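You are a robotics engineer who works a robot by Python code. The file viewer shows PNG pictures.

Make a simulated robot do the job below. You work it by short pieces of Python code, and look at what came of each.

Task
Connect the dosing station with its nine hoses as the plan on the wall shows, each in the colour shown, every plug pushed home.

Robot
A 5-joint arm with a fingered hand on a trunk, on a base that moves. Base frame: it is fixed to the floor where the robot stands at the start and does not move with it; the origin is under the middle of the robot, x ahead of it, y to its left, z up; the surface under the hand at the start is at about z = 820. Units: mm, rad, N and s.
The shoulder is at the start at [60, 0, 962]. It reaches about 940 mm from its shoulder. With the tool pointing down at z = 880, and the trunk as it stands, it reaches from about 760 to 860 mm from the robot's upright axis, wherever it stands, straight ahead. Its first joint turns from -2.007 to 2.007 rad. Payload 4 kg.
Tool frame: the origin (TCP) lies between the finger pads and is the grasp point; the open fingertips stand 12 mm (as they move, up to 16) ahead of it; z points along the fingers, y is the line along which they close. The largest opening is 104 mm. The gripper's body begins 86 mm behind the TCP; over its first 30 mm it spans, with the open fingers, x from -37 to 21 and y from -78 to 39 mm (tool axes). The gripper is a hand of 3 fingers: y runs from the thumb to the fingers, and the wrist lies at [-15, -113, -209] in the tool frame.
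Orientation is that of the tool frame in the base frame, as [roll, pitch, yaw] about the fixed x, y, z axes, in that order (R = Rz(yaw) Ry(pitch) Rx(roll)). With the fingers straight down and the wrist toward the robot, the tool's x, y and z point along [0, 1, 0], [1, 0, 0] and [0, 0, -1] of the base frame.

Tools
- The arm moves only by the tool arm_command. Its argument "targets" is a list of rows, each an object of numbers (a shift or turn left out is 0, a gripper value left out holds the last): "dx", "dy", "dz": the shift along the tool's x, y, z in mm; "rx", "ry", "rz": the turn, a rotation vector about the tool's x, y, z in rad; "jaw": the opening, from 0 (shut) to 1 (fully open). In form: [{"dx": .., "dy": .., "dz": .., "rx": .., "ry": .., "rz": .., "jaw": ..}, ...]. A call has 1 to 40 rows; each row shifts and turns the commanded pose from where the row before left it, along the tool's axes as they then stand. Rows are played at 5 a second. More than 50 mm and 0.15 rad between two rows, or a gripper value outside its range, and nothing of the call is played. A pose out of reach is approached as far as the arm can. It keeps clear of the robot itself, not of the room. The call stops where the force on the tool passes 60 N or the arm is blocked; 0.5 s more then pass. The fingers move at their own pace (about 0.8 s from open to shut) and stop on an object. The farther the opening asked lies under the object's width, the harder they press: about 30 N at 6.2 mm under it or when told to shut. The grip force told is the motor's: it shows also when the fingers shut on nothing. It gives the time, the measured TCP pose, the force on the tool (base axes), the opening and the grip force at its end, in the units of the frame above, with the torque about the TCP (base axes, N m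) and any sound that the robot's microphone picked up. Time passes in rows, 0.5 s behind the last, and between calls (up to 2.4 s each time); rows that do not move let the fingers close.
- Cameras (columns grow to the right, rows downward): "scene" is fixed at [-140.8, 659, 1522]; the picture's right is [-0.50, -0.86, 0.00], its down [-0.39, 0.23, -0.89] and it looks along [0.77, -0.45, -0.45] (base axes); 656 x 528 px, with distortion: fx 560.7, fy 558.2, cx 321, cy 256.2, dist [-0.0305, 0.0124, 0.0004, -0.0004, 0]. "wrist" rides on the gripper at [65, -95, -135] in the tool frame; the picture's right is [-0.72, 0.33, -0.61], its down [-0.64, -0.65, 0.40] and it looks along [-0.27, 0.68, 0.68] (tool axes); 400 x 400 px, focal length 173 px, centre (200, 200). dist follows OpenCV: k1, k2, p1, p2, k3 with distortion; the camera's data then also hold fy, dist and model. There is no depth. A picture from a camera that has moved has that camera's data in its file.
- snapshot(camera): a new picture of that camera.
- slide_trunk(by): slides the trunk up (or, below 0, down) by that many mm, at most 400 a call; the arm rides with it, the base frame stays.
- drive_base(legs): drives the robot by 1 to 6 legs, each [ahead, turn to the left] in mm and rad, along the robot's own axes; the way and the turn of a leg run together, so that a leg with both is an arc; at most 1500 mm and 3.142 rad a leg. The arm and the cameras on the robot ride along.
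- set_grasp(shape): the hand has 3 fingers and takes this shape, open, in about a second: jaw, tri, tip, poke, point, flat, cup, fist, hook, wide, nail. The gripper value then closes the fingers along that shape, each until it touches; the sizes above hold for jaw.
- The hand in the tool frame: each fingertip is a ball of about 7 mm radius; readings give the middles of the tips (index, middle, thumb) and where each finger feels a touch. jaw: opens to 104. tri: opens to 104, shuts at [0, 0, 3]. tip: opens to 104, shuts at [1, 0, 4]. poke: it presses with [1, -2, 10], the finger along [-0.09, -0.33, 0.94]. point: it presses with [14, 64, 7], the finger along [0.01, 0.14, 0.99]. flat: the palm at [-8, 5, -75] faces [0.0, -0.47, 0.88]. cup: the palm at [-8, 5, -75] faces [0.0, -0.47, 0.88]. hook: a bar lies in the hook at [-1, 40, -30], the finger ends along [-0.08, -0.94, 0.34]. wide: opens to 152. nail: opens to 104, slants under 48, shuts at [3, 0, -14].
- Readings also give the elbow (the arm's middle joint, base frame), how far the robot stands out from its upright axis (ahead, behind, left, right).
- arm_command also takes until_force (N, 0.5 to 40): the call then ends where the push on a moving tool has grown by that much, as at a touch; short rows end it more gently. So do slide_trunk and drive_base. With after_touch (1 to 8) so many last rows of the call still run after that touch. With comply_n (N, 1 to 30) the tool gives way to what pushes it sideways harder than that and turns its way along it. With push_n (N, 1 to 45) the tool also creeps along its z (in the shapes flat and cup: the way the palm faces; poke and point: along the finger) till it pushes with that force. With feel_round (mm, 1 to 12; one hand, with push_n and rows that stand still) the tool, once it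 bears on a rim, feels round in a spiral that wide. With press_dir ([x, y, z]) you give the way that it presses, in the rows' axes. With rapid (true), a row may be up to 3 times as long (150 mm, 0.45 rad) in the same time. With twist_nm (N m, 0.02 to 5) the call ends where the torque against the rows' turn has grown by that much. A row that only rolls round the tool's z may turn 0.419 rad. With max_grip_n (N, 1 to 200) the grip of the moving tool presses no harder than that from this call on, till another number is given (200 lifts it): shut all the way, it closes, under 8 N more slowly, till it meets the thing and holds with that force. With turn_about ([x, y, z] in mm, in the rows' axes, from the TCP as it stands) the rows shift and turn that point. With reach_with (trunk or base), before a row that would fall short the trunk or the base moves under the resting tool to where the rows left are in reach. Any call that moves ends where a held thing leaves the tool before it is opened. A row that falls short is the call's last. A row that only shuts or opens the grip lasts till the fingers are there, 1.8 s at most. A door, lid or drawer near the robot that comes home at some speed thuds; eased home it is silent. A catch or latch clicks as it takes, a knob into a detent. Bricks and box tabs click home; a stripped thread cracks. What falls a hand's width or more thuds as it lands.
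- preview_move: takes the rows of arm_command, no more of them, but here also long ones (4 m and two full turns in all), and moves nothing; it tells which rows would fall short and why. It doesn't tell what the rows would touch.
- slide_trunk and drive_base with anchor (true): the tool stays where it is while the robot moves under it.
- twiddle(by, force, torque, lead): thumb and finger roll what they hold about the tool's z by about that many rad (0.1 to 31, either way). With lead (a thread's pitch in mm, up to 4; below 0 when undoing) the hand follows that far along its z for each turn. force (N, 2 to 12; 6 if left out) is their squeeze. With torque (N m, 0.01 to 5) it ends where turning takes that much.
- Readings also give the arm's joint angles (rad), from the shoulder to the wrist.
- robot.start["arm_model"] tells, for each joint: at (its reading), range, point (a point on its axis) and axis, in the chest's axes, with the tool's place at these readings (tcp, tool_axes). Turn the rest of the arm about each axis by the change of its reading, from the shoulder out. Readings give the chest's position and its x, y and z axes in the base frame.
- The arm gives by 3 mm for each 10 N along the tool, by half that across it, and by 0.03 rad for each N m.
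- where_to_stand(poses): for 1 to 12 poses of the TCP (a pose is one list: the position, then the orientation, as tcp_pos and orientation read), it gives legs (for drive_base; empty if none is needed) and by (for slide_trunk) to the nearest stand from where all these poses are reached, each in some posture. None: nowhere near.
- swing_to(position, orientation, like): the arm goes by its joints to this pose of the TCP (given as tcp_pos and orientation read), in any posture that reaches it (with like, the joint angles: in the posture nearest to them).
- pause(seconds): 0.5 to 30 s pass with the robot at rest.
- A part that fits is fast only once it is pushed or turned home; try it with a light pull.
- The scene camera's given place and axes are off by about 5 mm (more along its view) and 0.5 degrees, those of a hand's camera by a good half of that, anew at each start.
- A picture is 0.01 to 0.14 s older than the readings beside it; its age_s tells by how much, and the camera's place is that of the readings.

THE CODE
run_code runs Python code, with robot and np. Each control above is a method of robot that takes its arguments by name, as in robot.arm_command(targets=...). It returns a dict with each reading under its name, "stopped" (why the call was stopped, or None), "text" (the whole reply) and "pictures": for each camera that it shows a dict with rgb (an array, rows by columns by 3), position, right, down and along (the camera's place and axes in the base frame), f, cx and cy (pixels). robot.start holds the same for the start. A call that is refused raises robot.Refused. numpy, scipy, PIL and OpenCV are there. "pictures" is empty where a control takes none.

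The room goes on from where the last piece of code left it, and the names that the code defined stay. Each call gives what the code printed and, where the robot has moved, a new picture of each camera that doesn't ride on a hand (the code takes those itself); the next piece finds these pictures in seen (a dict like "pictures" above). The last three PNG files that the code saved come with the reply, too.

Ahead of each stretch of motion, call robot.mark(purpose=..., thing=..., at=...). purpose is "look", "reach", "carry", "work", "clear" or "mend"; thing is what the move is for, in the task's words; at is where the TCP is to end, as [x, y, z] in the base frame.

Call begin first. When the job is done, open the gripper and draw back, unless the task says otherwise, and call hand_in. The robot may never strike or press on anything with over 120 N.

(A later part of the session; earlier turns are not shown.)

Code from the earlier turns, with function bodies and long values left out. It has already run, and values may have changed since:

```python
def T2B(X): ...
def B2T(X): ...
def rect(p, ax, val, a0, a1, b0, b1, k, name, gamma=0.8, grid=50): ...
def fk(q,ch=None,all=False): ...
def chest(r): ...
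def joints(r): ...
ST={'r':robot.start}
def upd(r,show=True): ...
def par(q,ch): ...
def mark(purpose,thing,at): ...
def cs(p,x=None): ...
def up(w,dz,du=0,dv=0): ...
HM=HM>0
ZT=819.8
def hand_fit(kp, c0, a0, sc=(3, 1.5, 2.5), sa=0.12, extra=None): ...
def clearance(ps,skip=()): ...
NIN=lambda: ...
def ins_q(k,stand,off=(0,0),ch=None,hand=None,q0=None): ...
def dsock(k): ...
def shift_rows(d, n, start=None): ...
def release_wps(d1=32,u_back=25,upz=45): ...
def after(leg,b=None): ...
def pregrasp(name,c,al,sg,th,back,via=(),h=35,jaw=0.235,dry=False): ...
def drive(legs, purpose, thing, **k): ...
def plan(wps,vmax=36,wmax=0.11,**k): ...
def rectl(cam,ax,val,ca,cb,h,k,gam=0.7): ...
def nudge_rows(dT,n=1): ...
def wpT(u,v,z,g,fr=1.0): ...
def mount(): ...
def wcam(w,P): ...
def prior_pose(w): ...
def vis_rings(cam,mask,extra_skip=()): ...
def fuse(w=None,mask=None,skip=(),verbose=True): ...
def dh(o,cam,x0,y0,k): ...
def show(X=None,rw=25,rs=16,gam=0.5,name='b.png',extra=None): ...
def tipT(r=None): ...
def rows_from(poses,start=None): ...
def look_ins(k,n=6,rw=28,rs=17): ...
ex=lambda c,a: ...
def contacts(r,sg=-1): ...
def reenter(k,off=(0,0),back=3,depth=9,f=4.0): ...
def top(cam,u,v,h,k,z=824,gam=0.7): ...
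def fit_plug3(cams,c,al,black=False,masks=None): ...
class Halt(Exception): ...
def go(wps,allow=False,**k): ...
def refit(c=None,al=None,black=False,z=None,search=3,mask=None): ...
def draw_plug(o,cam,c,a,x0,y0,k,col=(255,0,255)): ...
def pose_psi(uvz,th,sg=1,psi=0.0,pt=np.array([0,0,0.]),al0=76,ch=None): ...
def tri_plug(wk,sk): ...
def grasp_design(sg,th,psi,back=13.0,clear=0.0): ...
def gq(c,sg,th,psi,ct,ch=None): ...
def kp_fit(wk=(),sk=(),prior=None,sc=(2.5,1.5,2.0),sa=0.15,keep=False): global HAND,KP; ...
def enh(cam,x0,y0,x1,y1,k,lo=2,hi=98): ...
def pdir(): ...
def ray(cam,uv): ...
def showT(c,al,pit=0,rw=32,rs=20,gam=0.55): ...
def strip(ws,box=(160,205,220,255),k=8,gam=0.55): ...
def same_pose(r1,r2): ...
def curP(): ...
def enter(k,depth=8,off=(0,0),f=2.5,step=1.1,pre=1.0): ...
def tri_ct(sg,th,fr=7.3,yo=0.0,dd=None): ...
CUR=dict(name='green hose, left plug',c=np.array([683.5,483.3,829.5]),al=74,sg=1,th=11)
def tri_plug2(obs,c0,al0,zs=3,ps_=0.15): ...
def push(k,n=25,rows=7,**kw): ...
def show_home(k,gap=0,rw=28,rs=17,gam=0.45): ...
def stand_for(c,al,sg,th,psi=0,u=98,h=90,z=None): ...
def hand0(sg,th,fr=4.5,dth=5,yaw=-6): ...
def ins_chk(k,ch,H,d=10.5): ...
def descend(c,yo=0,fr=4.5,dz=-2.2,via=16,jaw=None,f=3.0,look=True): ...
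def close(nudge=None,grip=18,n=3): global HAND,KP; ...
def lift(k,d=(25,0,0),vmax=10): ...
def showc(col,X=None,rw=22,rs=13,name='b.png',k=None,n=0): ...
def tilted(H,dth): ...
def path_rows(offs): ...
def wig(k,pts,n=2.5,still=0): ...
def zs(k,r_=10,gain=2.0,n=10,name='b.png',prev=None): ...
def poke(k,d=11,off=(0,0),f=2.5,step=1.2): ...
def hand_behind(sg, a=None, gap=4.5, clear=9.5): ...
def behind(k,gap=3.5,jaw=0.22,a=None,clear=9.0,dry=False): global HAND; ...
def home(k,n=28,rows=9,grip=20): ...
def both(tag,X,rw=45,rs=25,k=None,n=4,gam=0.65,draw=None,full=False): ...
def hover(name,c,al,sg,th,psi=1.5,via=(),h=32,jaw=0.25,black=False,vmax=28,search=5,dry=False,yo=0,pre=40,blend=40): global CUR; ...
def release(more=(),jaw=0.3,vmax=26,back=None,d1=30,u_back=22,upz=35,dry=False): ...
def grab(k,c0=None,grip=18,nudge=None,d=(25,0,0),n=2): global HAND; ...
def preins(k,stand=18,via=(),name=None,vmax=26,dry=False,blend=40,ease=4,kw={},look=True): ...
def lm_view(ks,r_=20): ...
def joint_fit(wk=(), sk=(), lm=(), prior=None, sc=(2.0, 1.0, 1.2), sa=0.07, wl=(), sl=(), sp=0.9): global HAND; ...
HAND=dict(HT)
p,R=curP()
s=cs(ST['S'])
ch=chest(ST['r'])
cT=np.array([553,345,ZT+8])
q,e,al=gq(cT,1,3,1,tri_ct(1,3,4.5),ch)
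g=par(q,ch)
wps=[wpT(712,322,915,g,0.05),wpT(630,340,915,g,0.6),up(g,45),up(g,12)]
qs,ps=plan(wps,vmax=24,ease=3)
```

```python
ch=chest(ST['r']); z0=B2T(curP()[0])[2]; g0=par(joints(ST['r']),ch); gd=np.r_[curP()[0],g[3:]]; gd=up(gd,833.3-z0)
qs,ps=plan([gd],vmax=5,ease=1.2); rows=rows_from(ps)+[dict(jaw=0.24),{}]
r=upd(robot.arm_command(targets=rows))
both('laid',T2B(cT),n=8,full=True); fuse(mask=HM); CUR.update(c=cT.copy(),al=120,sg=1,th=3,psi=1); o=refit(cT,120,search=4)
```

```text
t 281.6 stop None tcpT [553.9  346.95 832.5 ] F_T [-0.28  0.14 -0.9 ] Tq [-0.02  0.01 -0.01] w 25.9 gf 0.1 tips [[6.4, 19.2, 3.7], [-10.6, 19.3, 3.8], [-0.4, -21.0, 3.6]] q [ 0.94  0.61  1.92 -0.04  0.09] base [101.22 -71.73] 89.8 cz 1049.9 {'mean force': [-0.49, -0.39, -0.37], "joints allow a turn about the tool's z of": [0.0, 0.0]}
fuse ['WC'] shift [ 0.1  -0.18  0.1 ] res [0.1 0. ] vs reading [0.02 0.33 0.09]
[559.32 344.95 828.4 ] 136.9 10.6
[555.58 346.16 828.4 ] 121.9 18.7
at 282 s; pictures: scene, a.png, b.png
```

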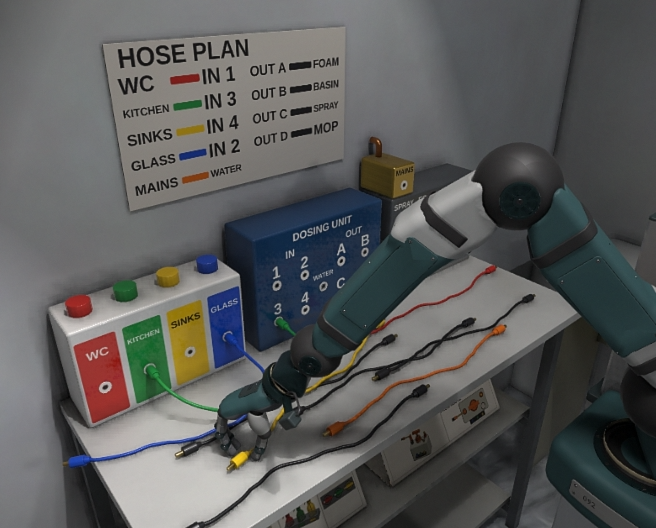

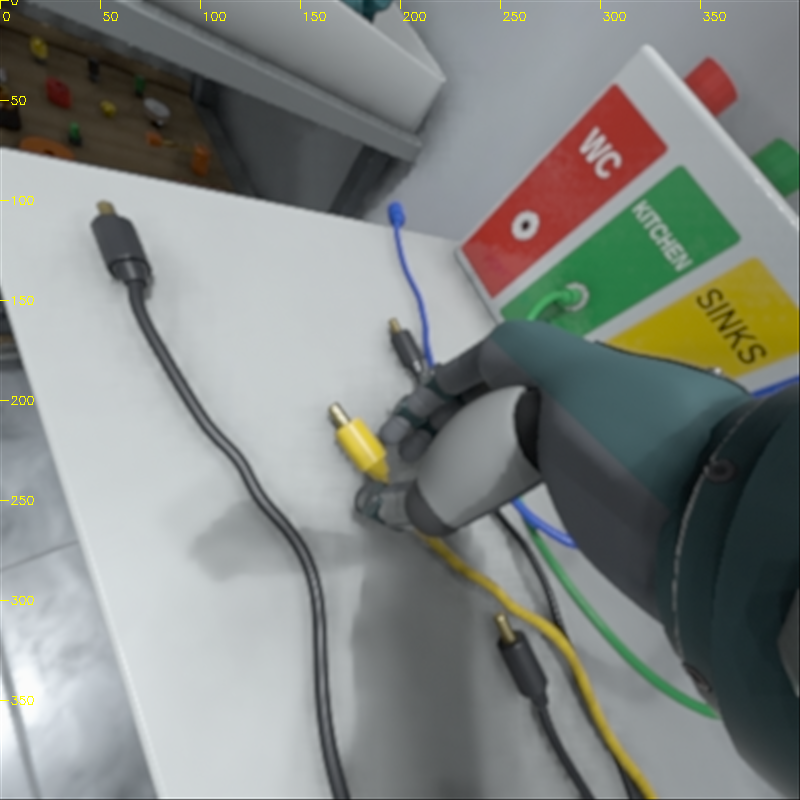

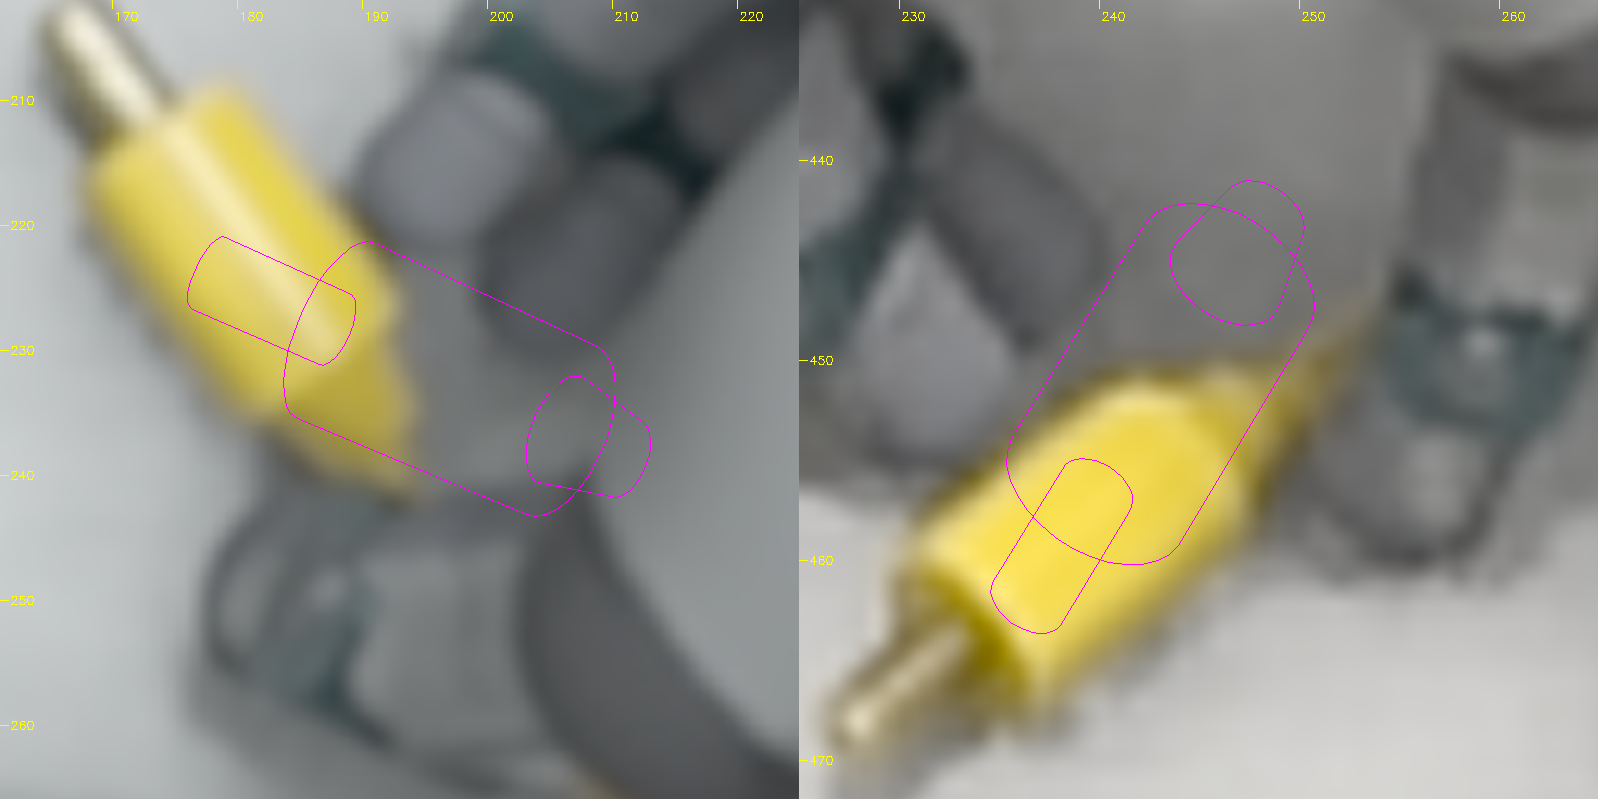

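```python
o=refit([546,360],103,search=3)
```

```text
[545.48 362.77 828.4 ] 101.3 8.7
[544.97 362.44 828.4 ] 101.9 10.8
at 282 s; pictures: b.png
```

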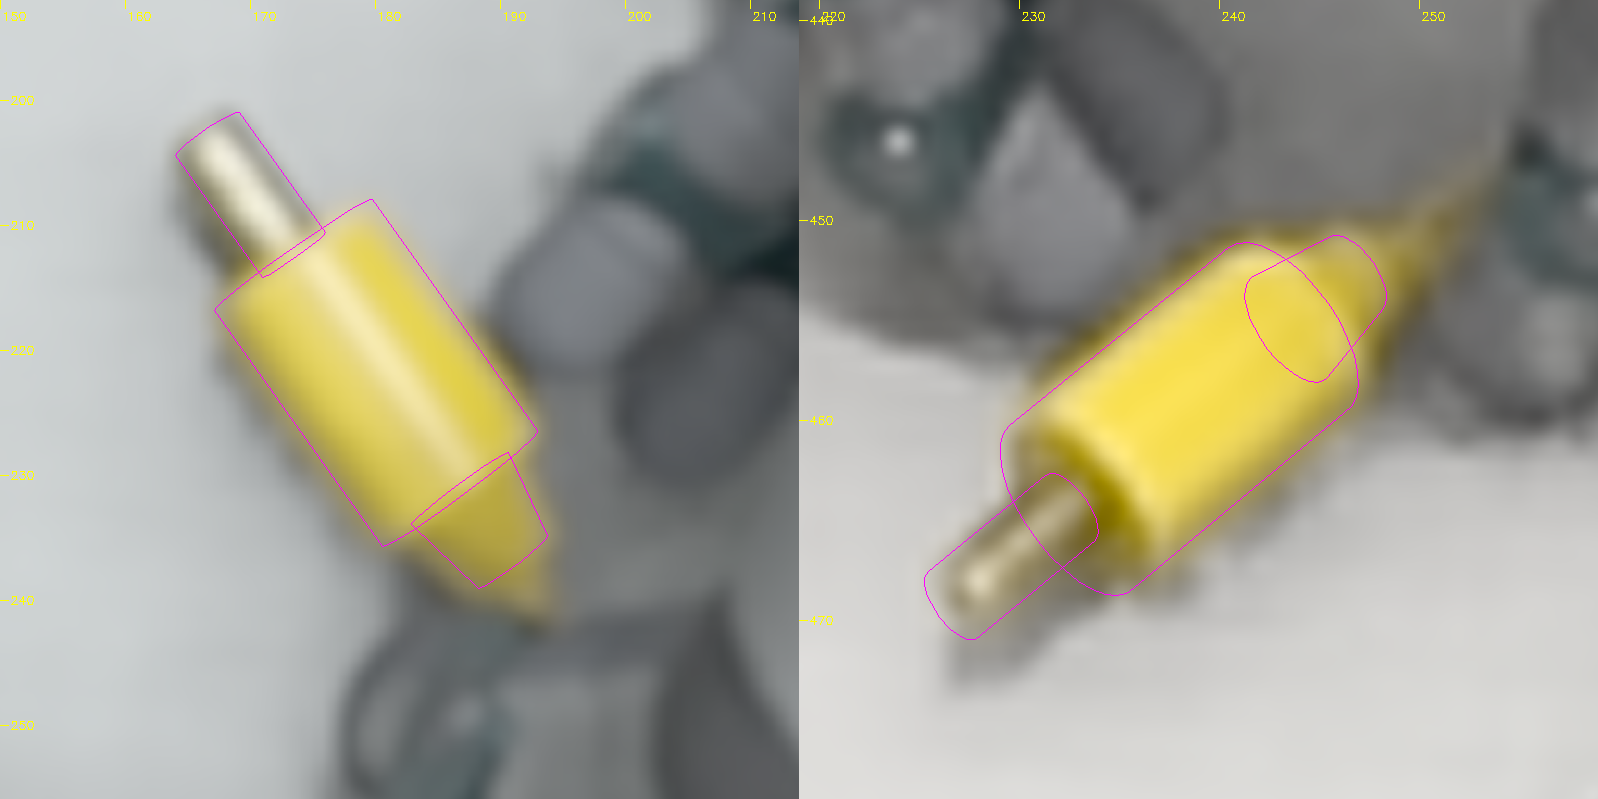

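```python
CUR.update(c=np.array([545.3,362.3,ZT+8]),al=101.5,sg=1,th=3,psi=1,name='yellow hose, left plug',k='SINKS')
ch=chest(ST['r']); ct=tri_ct(1,3,4.5); q,e,al=gq(CUR['c']+[0,0,-0.3],1,3,1,ct,ch); g=par(q,ch); CUR['ct']=ct; print(B2T(g[:3]),al)
gm=(g+np.r_[curP()[0],g[3:]])/2
qs,ps=plan([up(gm,3),g],vmax=6,ease=1.3,blend=10); rows=rows_from(ps); rows[0]['jaw']=0.28
mark('reach',CUR['name'],g[:3]); r=upd(robot.arm_command(targets=rows))
both('down',T2B(CUR['c']),n=6); p,R=fuse(mask=HM); o=refit(CUR['c'],103,search=0); print(R.T@(T2B(o[0][0])-p),R.T@(T2B(o[1][0])-p),ct)
```

```text
[545.08 363.72 832.27] 124.28416373624928
t 283.3 stop None tcpT [545.91 363.97 832.2 ] F_T [ 0.53 -0.49  1.  ] Tq [-0.02 -0.02  0.02] w 28.9 gf 0.0 tips [[5.9, 21.2, 3.6], [-10.2, 22.4, 3.7], [-0.8, -21.5, 2.8]] q [ 0.9   0.61  1.91 -0.04  0.08] base [101.22 -71.73] 89.8 cz 1049.9 {'touch': [None, None, [4.1, -26.5, 11.6]], "joints allow a turn about the tool's z of": [0.0, 0.0]}
fuse ['WC'] shift [ 0.14 -0.44 -0.06] res [0.1 0.1] vs reading [-0.32 -0.1   0.59]
[545.87 362.82 828.4 ] 101.6 6.0
[544.24 364.15 828.4 ] 102.5 9.5
[-1.24 -0.43  4.32] [ 0.77 -1.02  4.41] [-1.55 -0.7   4.69]
at 283 s; pictures: scene, b.png
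```

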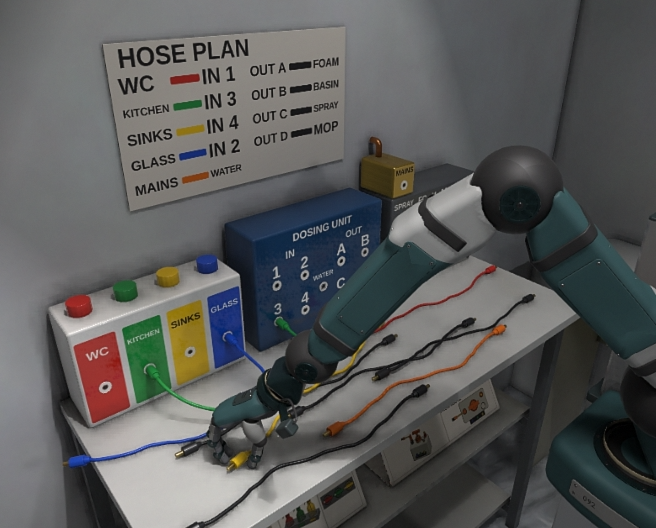

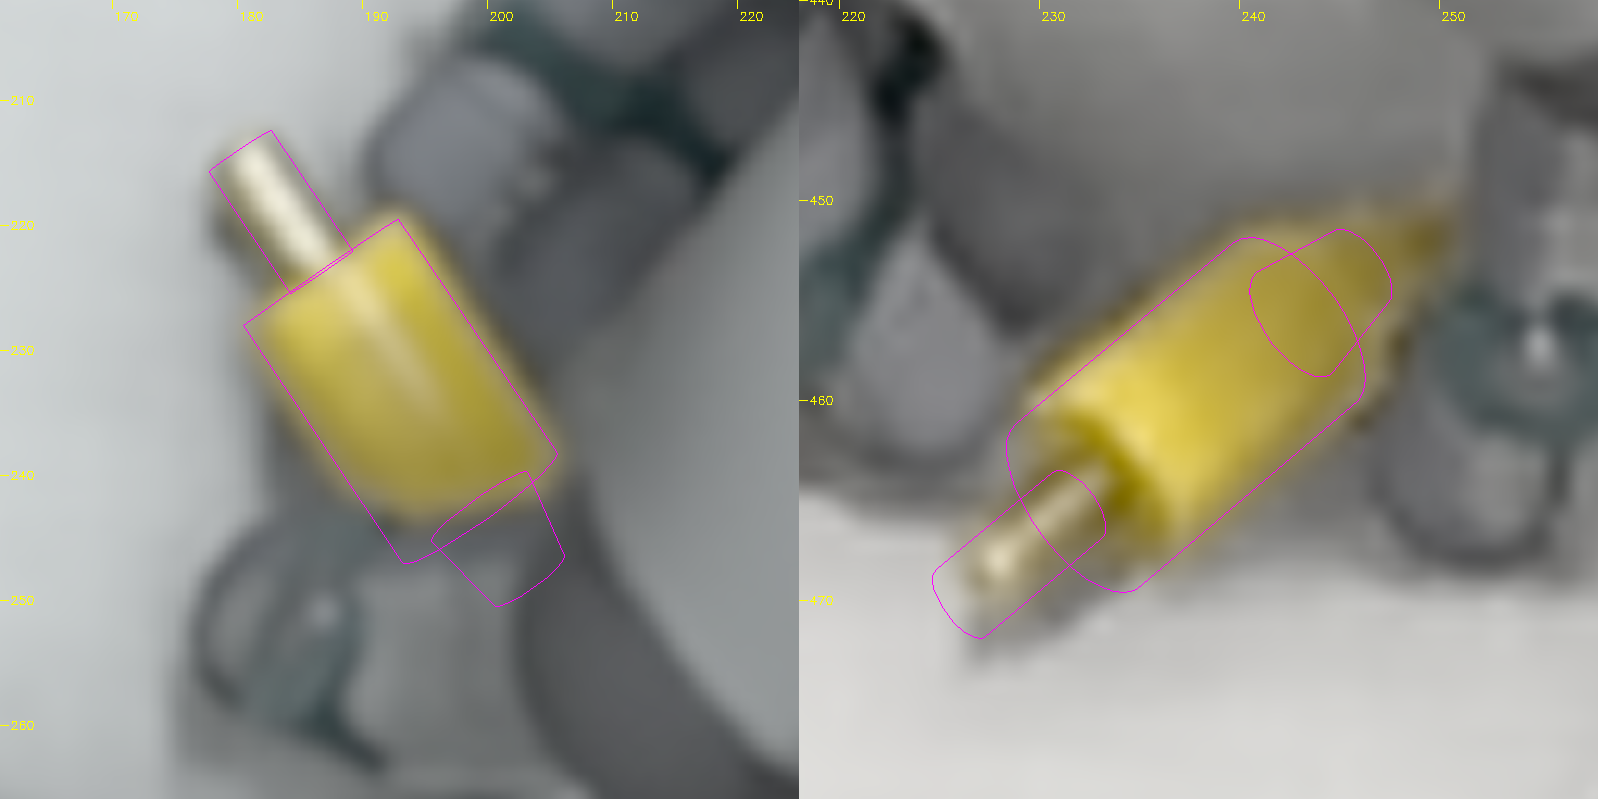

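```python
r=close(grip=22,n=3); HAND['c']=np.array([-1.5,-0.3,4.2]); both('closed',T2B(CUR['c']),n=6); fuse(); show()
```

```text
t 284.9 stop None tcpT [546.37 363.69 831.9 ] F_T [ 0.   0.  -0.1] Tq [-0.01  0.03 -0.02] w 11.2 gf 22.0 tips [[5.1, 12.4, 3.8], [-11.1, 11.4, 4.4], [-0.9, -12.7, 2.9]] q [ 0.91  0.62  1.91 -0.04  0.08] base [101.22 -71.73] 89.8 cz 1049.9 {'mean force': [-0.04, 0.04, 0.31], 'touch': [[5.8, 8.9, 2.6], [-10.3, 5.8, 3.4], [-1.1, -9.3, 3.4]], "joints allow a turn about the tool's z of": [0.0, 0.0]}
tips T [553.64 375.11 828.58 562.   361.26 827.18 536.39 355.89 828.72]
fuse ['WC'] shift [ 0.13 -0.25  0.18] res [0.1 0. ] vs reading [-0.36 -0.16  0.57]
at 285 s; pictures: scene, b.png
```

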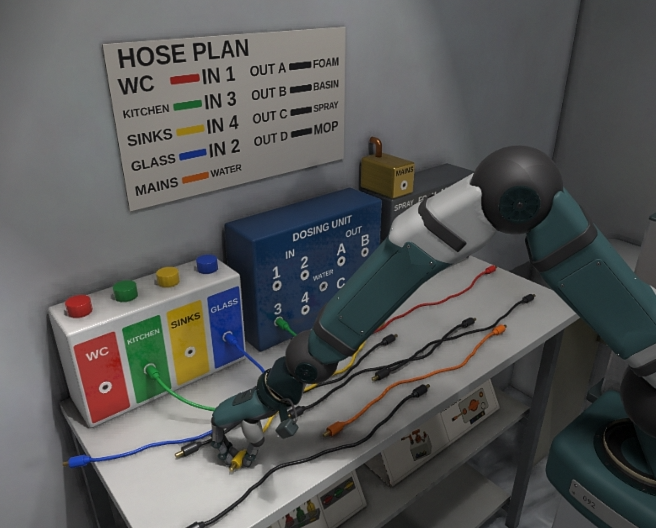

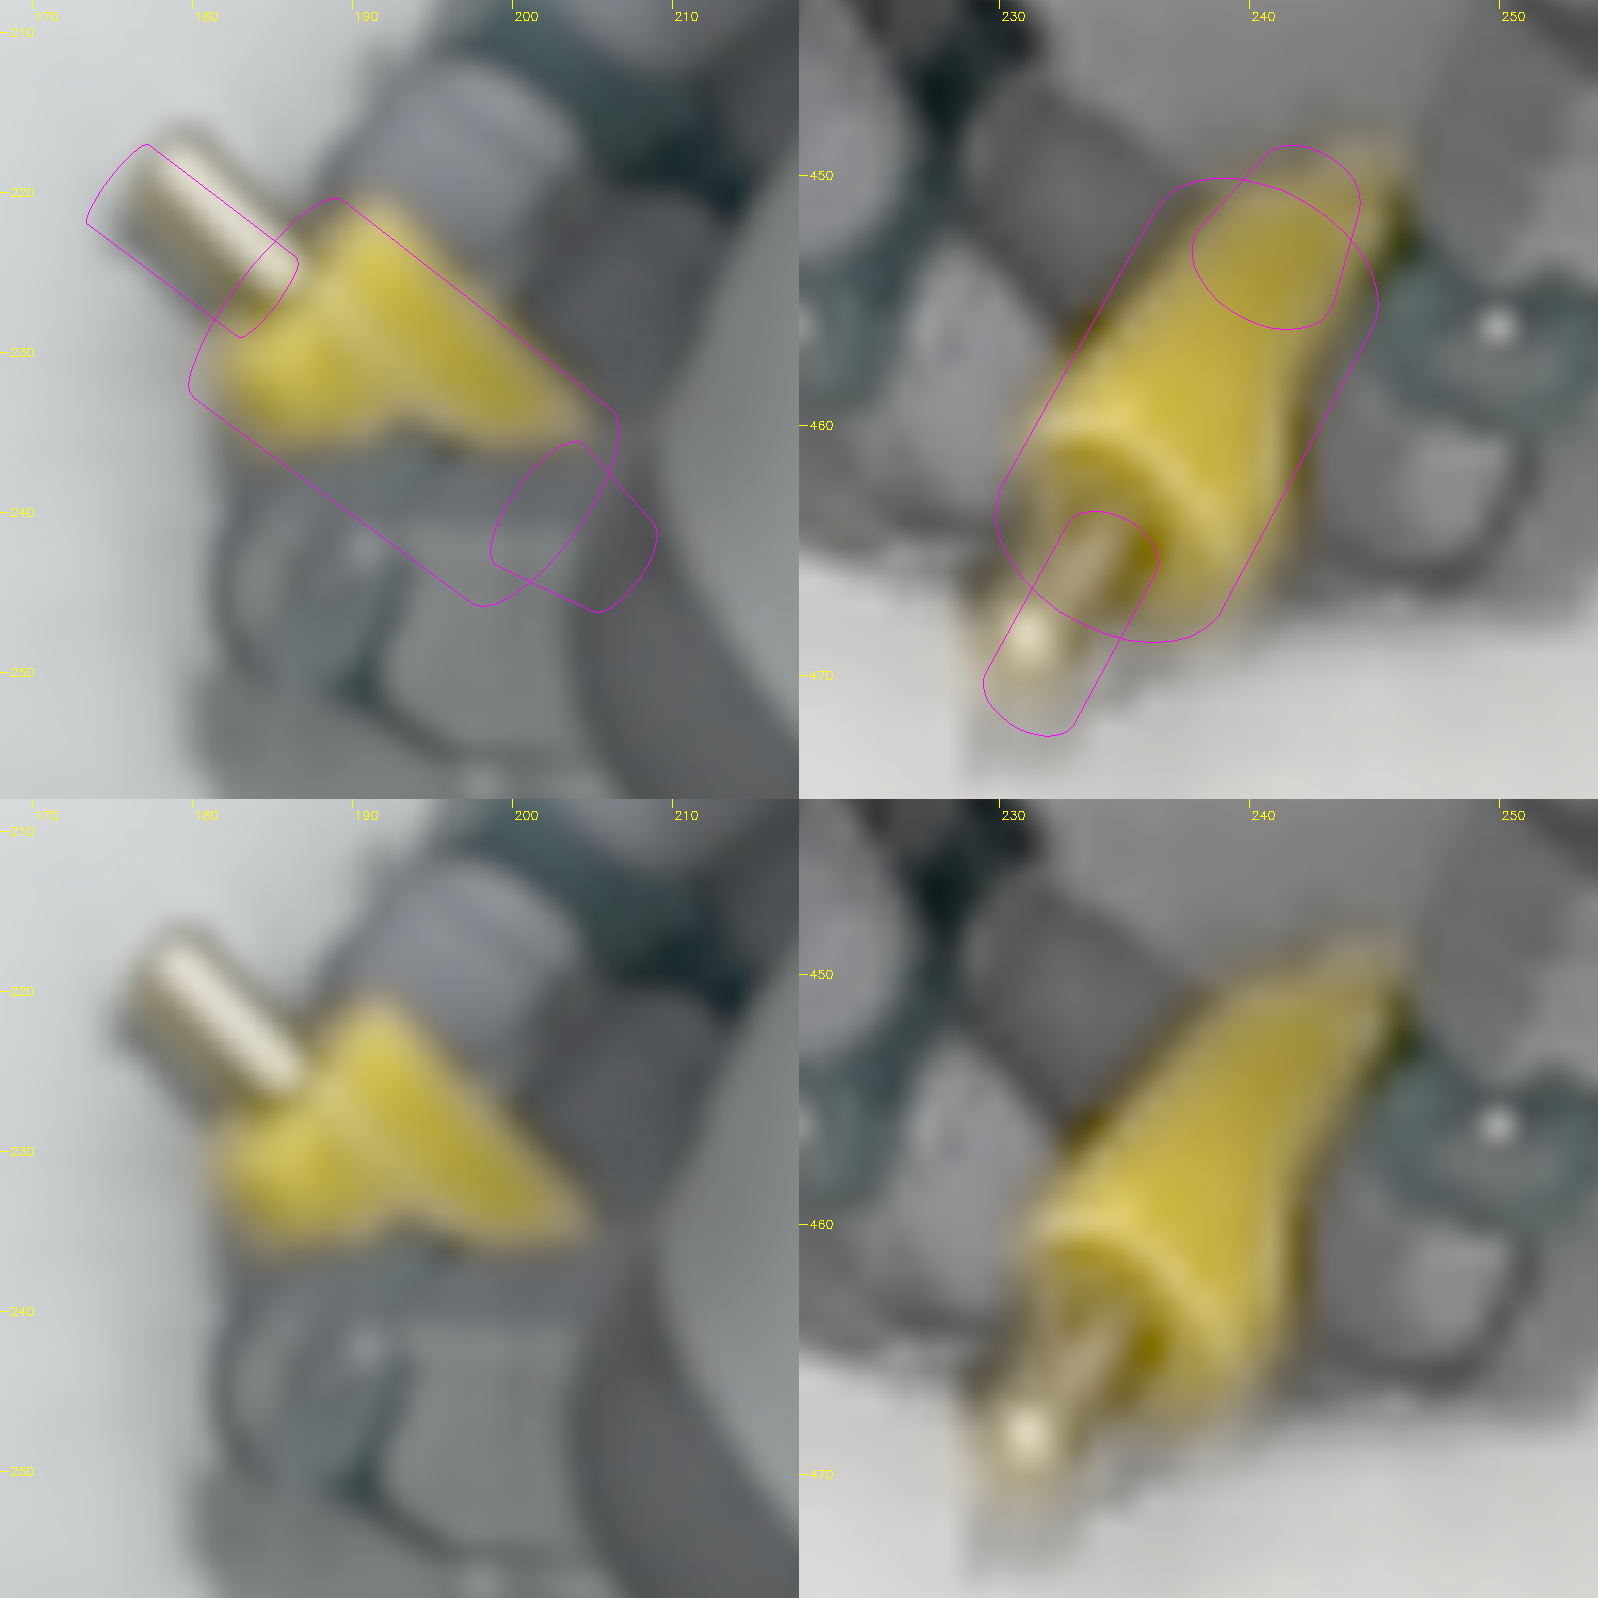

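```python
H0=dict(c=np.array([-2.5,-0.3,4.2]),a=hand0(1,3,dth=0,yaw=8)['a'])
joint_fit(wk=[(21.3,(179.3,219.7),0.5),(12,(186.3,226.3),0.6)],wl=[(-8,(199.5,239.5),0.8)],sk=[(21.3,(231.3,468.0),0.6),(12,(234.5,463.7),0.7),(-19.5,(244,450.7),0.8)],prior=H0,sa=(0.1,0.02),sc=(2,1,0.6))
HG0=dict(HAND); HAND=dict(c=HG0['c'],a=hand0(1,3,dth=4,yaw=2)['a'])
ch=chest(ST['r']); 
for d in (6,8,10): print(d,clearance([fk(ins_q('SINKS',-d),ch)]))
gf=par(ins_q('SINKS',18),ch); gi=up(gf,10,-16,0); gi[4]-=0.45
wps=[wpT(552,361,880,gf,0.02),wpT(640,335,922,gf,0.45),gi]; qs,ps=plan(wps,vmax=26,ease=4); print(len(qs),clearance(ps))
mark('carry','yellow hose, left plug to SINKS',gf[:3]); r=go(wps,vmax=26,ease=4)
look_ins('SINKS',n=10); lm_view(['KITCHEN','GLASS']); p,R=curP(); show(p+R@(HAND['c']+8*HAND['a']),rw=26,rs=15,gam=0.7)
```

```text
shift [ 0.07 -0.58  0.34] c [-2.38 -0.53  4.08] theta 2.6 yaw 7.4 res [ 0.7  0.7 -0.6 -0.4  0.4 -0.4  0.4 -0.5  0.5  0.4 -0.4] tip sd [0.87 0.51 0.79]
tip-socket [-234.25   62.1   -67.09] [117.11   0.3 ]
6 {'can': (1.9, 4), 'cap2': (21.3, 16), 'plug GLASS': (11.7, 4)}
8 {'can': (-0.1, 4), 'cap2': (21.2, 16), 'plug GLASS': (11.7, 4)}
10 {'can': (-2.1, 4), 'cap2': (21.2, 16), 'plug GLASS': (11.7, 4)}
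20 {'can': (14.0, 6), 'plug GLASS': (13.5, 5)}
20 rows max 18.5 0.123 every row is in reach
t 289.2 stop None tcpT [710.06 319.63 908.3 ] F_T [-1.    0.05 -0.5 ] Tq [-0.01 -0.02  0.07] w 10.9 gf 22.1 tips [[5.1, 12.4, 3.8], [-9.6, 10.4, 3.5], [0.2, -13.3, 2.1]] q [1.13 0.94 0.96 1.1  1.63] base [101.22 -71.73] 89.8 cz 1049.9 {'touch': [[6.3, 8.7, 2.8], [-10.4, 7.7, 3.0], [-0.5, -8.0, 2.7]], "joints allow a turn about the tool's z of": [0.0, -0.175]}
  err [-1.02  0.37 -0.37] [ 3.3 -4.2 -2.3]
fuse [] shift [0. 0. 0.] res [] vs reading [-0.46 -0.4  -0.3 ]
tip-socket [-38.94   9.93   9.63] [24.86  1.12]
at 290 s; pictures: scene, c.png, b.png
```

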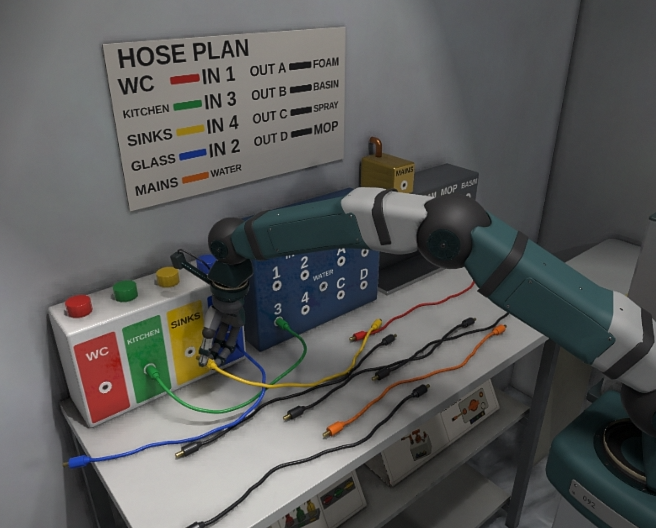

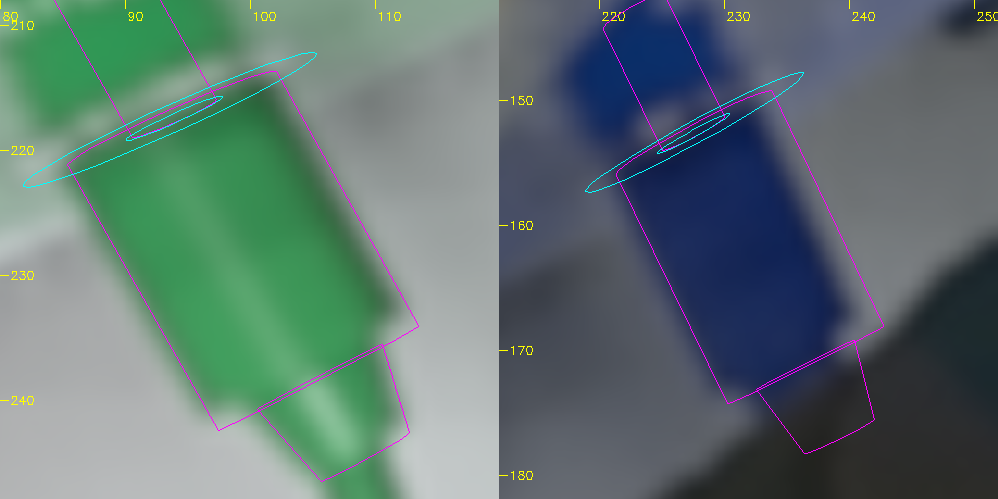

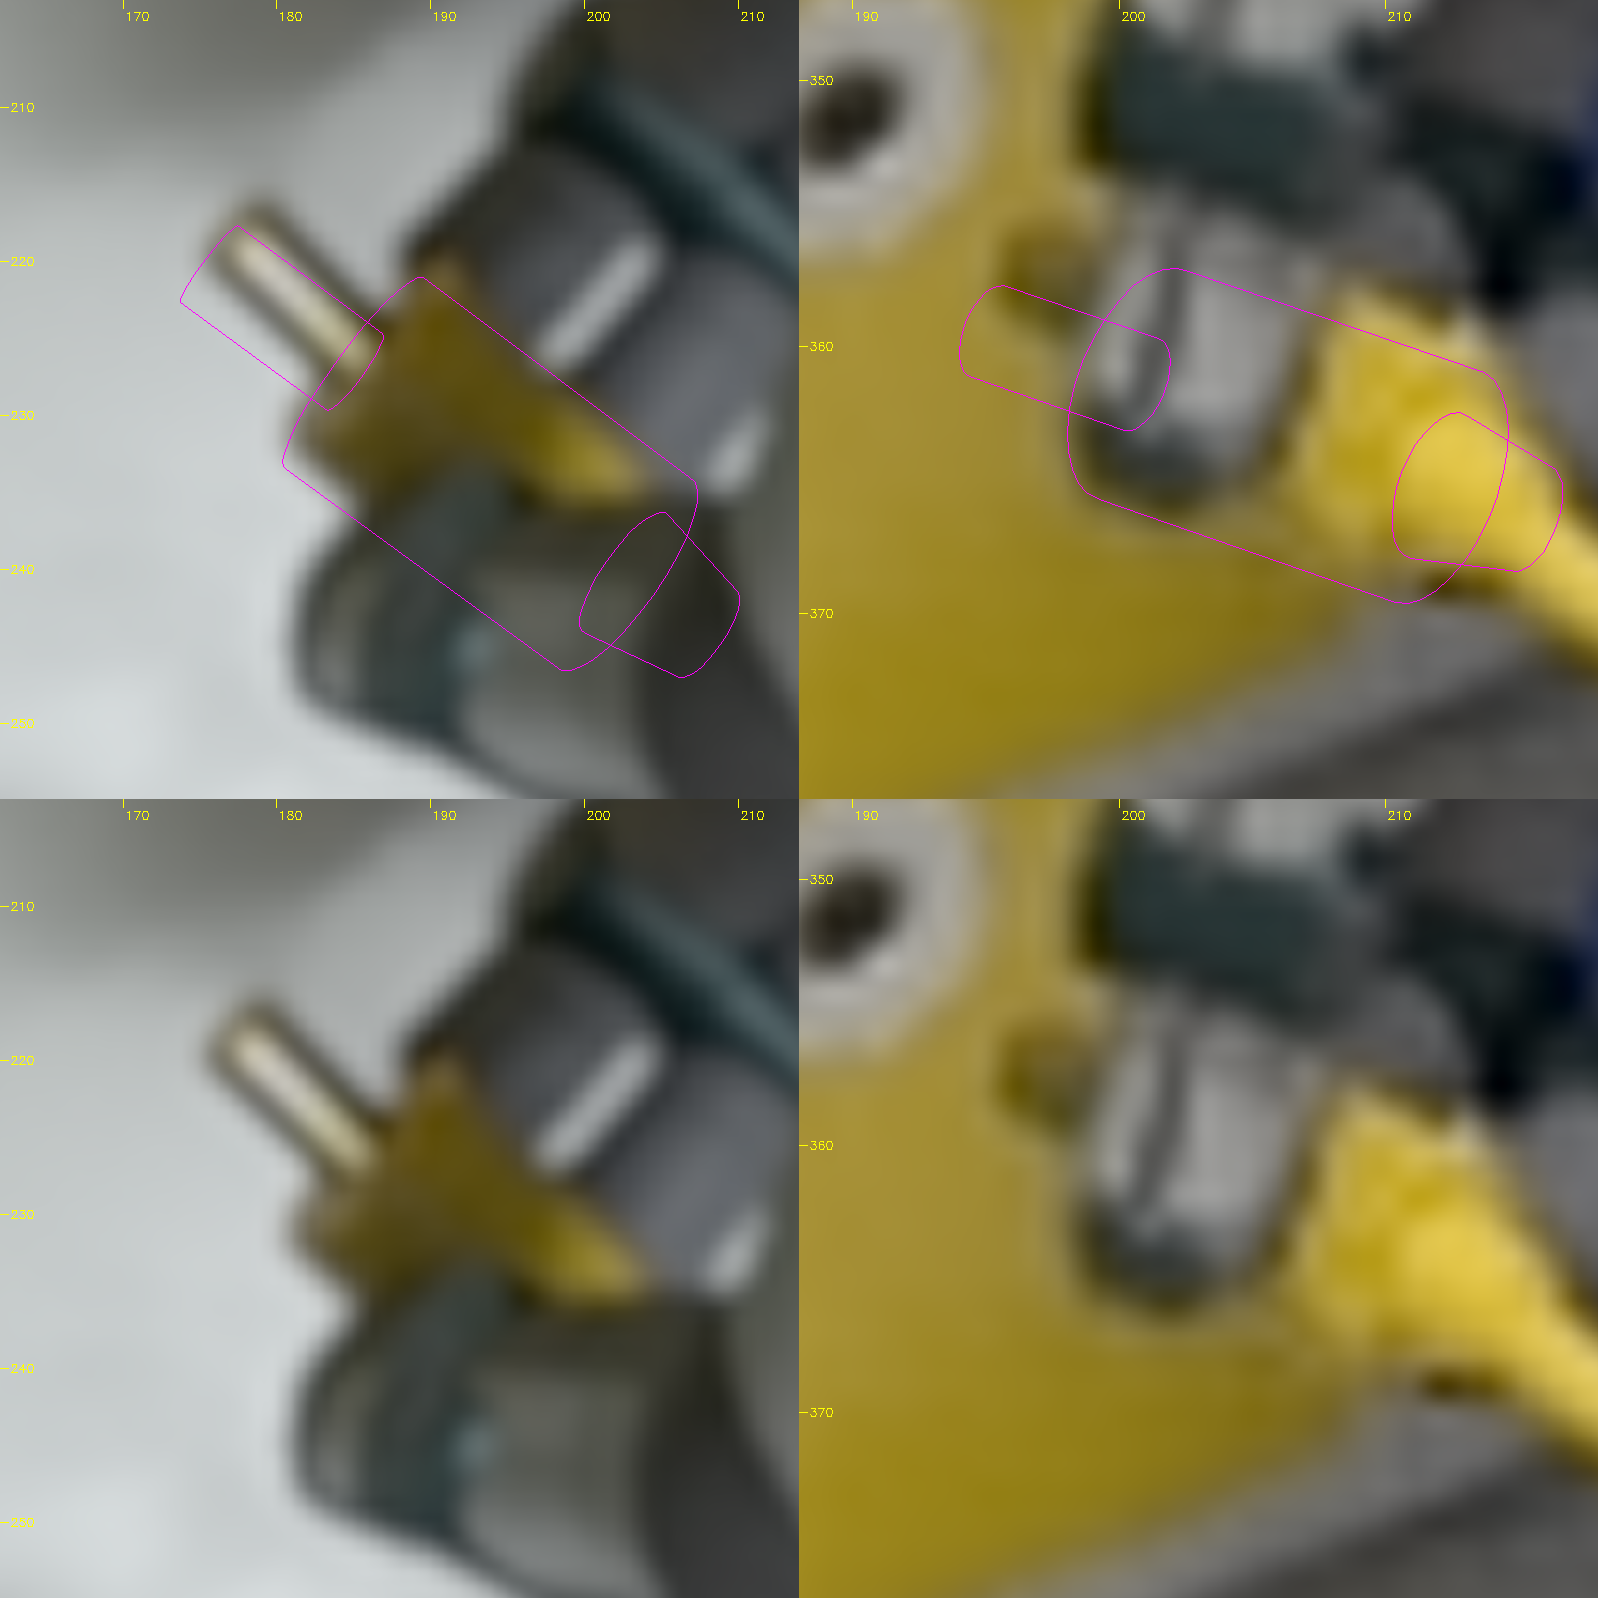

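```python
joint_fit(wk=[(21,(178.7,219.3),0.4),(11.5,(186.0,226.2),0.6)],wl=[(-7,(197.7,239.3),0.8)],sk=[(21,(196.8,357.3),0.4),(-11.5,(211.3,363.8),0.6),(-19,(215.3,366.3),0.7)],
  lm=[('KITCHEN',-10.7,(104.2,237.0),0.5),('GLASS',-10.7,(234.7,170.4),0.6)],prior=HG0,sa=(0.08,0.08),sc=(1.5,1,1))
HI=dict(HAND); p,R=curP(); show(p+R@(HAND['c']+8*HAND['a']),rw=26,rs=15,gam=0.7)
ch=chest(ST['r'])
for dth in (0,3,5,7):
    H=tilted(HI,dth); print(dth,[clearance([fk(ins_q('SINKS',-d,hand=H),ch)]) for d in (7,)], ins_q('SINKS',-7,hand=H))
```

```text
shift [-0.22 -0.92  0.92] c [-0.77 -1.1   3.27] theta 0.9 yaw 5.6 res [ 0.2  0.1  0.4  0.1  0.4  0.9 -1.1 -0.7  1.7  1.3  0.5 -0.5  1.  -1.6 -0.4] tip sd [0.46 0.47 0.89]
tip-socket [-36.74   6.73  12.93] [18.28  3.72]
0 [{'can': (-7.4, 6), 'cap2': (18.3, 16), 'plug GLASS': (11.8, 5)}] [1.14 1.17 0.55 1.34 1.94]
3 [{'can': (-3.4, 6), 'cap2': (19.1, 16), 'plug GLASS': (12.9, 5)}] [1.14 1.09 0.71 1.21 1.97]
5 [{'can': (-0.9, 4), 'cap2': (20.1, 16), 'plug GLASS': (13.8, 5)}] [1.14 1.05 0.79 1.14 2.  ]
7 [{'can': (0.3, 4), 'cap2': (21.6, 16), 'plug GLASS': (12.5, 7)}] [1.14 1.02 0.87 1.07 2.02]
at 290 s; pictures: b.png
```

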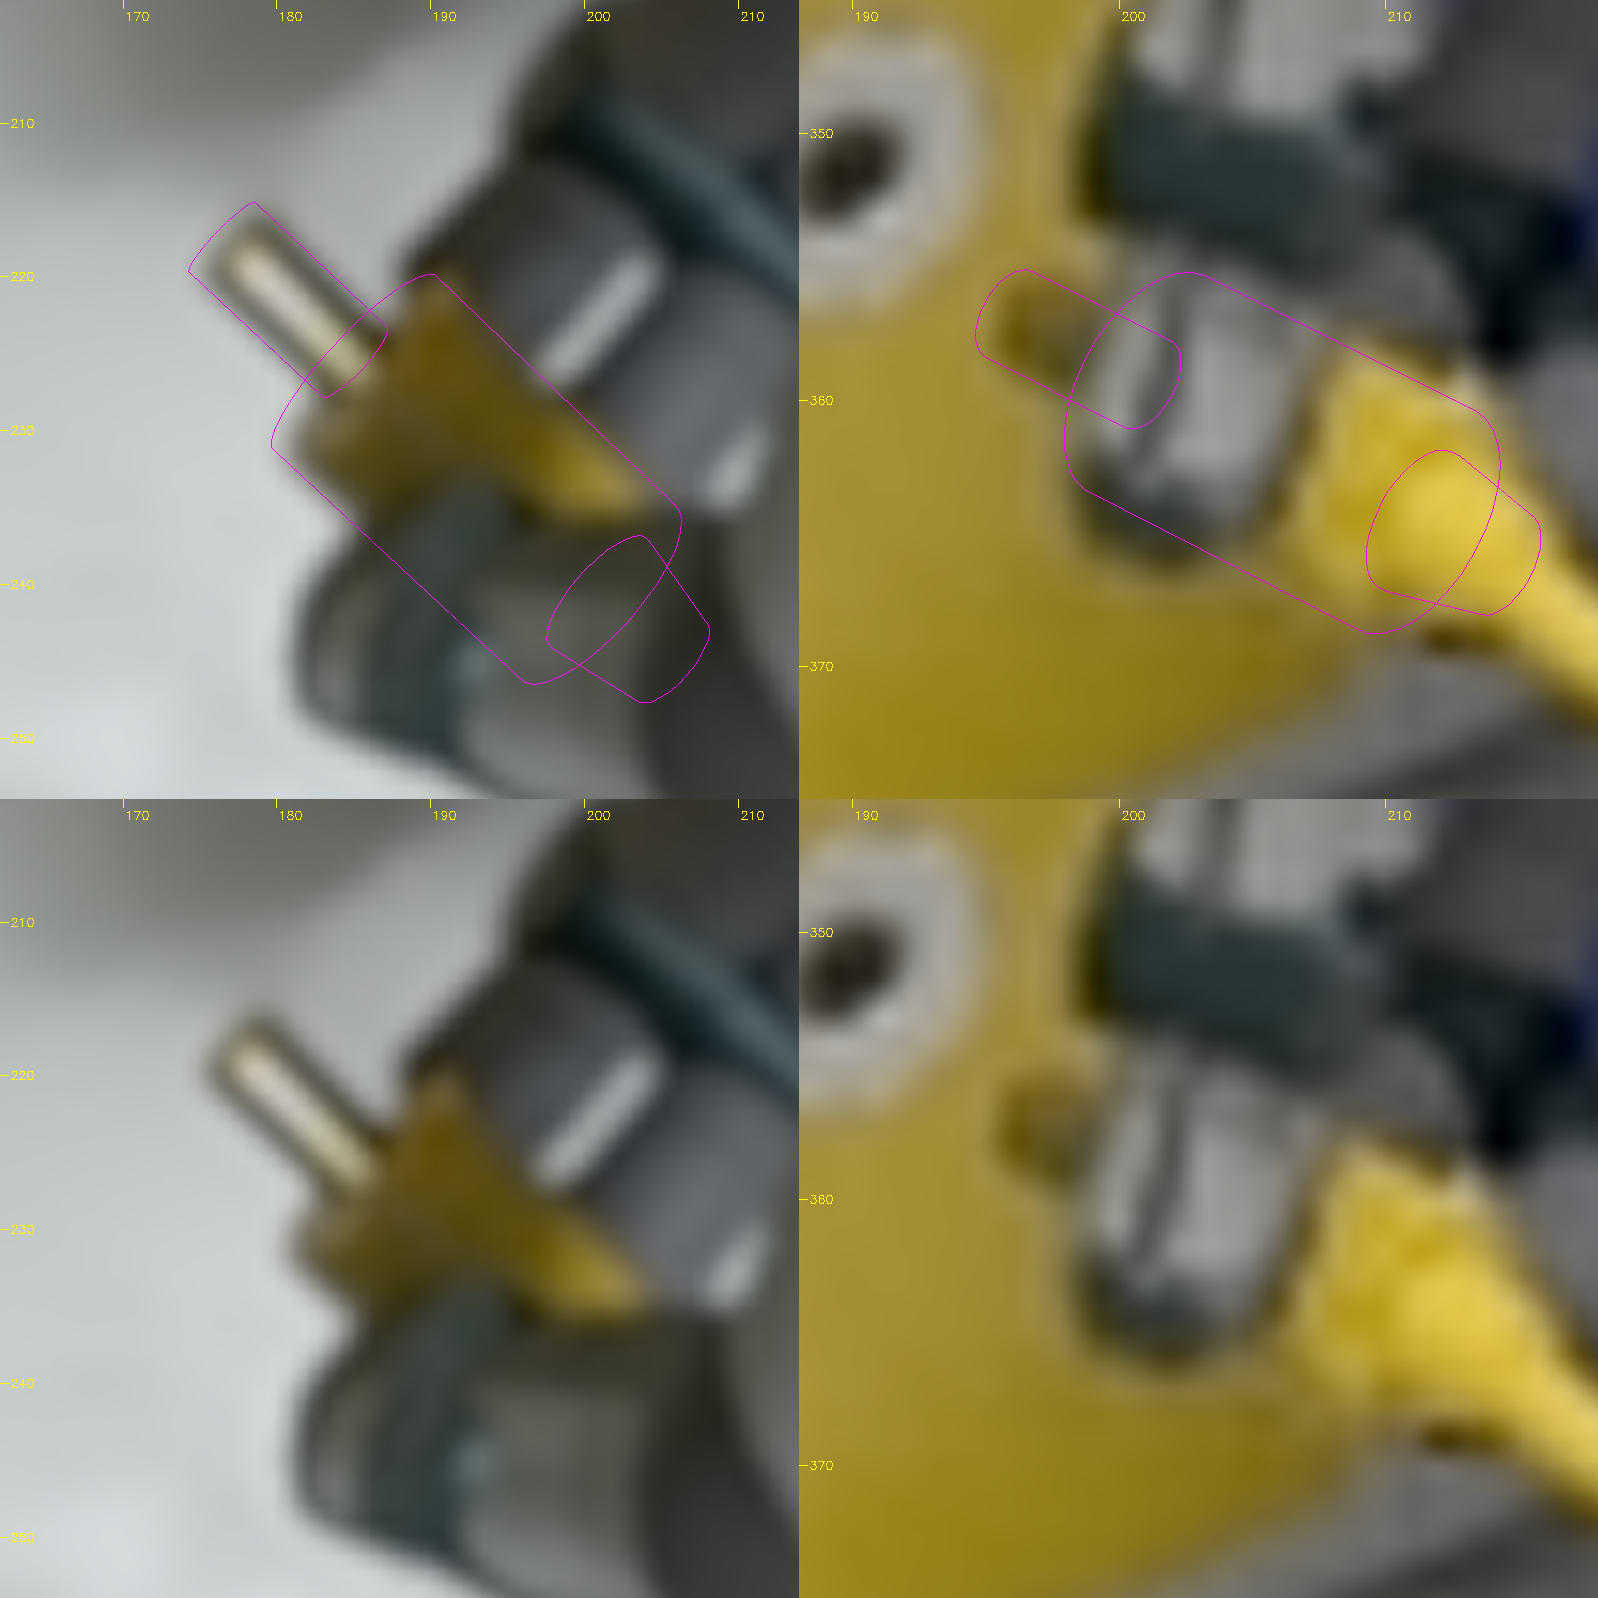

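```python
def virt(H,th,yaw,s=23):
    sg=np.sign(H['a'][0]); a=hand0(sg,th,dth=0,yaw=yaw)['a']; return dict(c=H['c']+s*H['a']-s*a,a=a)
HAND=virt(HI,7,1); print([clearance([fk(ins_q('SINKS',-d),ch)]) for d in (7,9)])
g=par(ins_q('SINKS',14),ch); g1=par(ins_q('SINKS',21),ch); r=go([g1,g],vmax=12,wmax=0.09,ease=2.5,blend=6); HAND=dict(HI)
look_ins('SINKS',n=10); lm_view(['KITCHEN','GLASS']); p,R=curP(); show(p+R@(HAND['c']+8*HAND['a']),rw=26,rs=15,gam=0.7,extra=dsock('SINKS'))
```

```text
[{'can': (2.8, 4), 'cap2': (18.8, 16), 'plug GLASS': (14.8, 4)}, {'can': (0.8, 4), 'cap2': (18.8, 16), 'plug GLASS': (14.8, 4)}]
8 rows max 4.9 0.084 every row is in reach
t 292.2 stop None tcpT [730.7  323.52 896.9 ] F_T [-0.94  0.45 -0.1 ] Tq [-0.   -0.02  0.03] w 11.2 gf 22.0 tips [[5.1, 12.4, 3.8], [-10.2, 12.5, 3.8], [0.2, -13.3, 2.1]] q [1.12 1.   0.88 1.14 2.09] base [101.22 -71.73] 89.8 cz 1049.9 {'touch': [[4.7, 9.1, 2.1], [-11.1, 7.2, 3.0], [-1.0, -9.2, 3.1]], "joints allow a turn about the tool's z of": [0.0, 0.0]}
  err [0.9  1.11 0.04] [-4.2  4.8  5.6]
fuse [] shift [0. 0. 0.] res [] vs reading [-1.07 -0.41  0.26]
tip-socket [-14.2    0.52   0.28] [-7.5  1.4]
at 292 s; pictures: scene, c.png, b.png
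```

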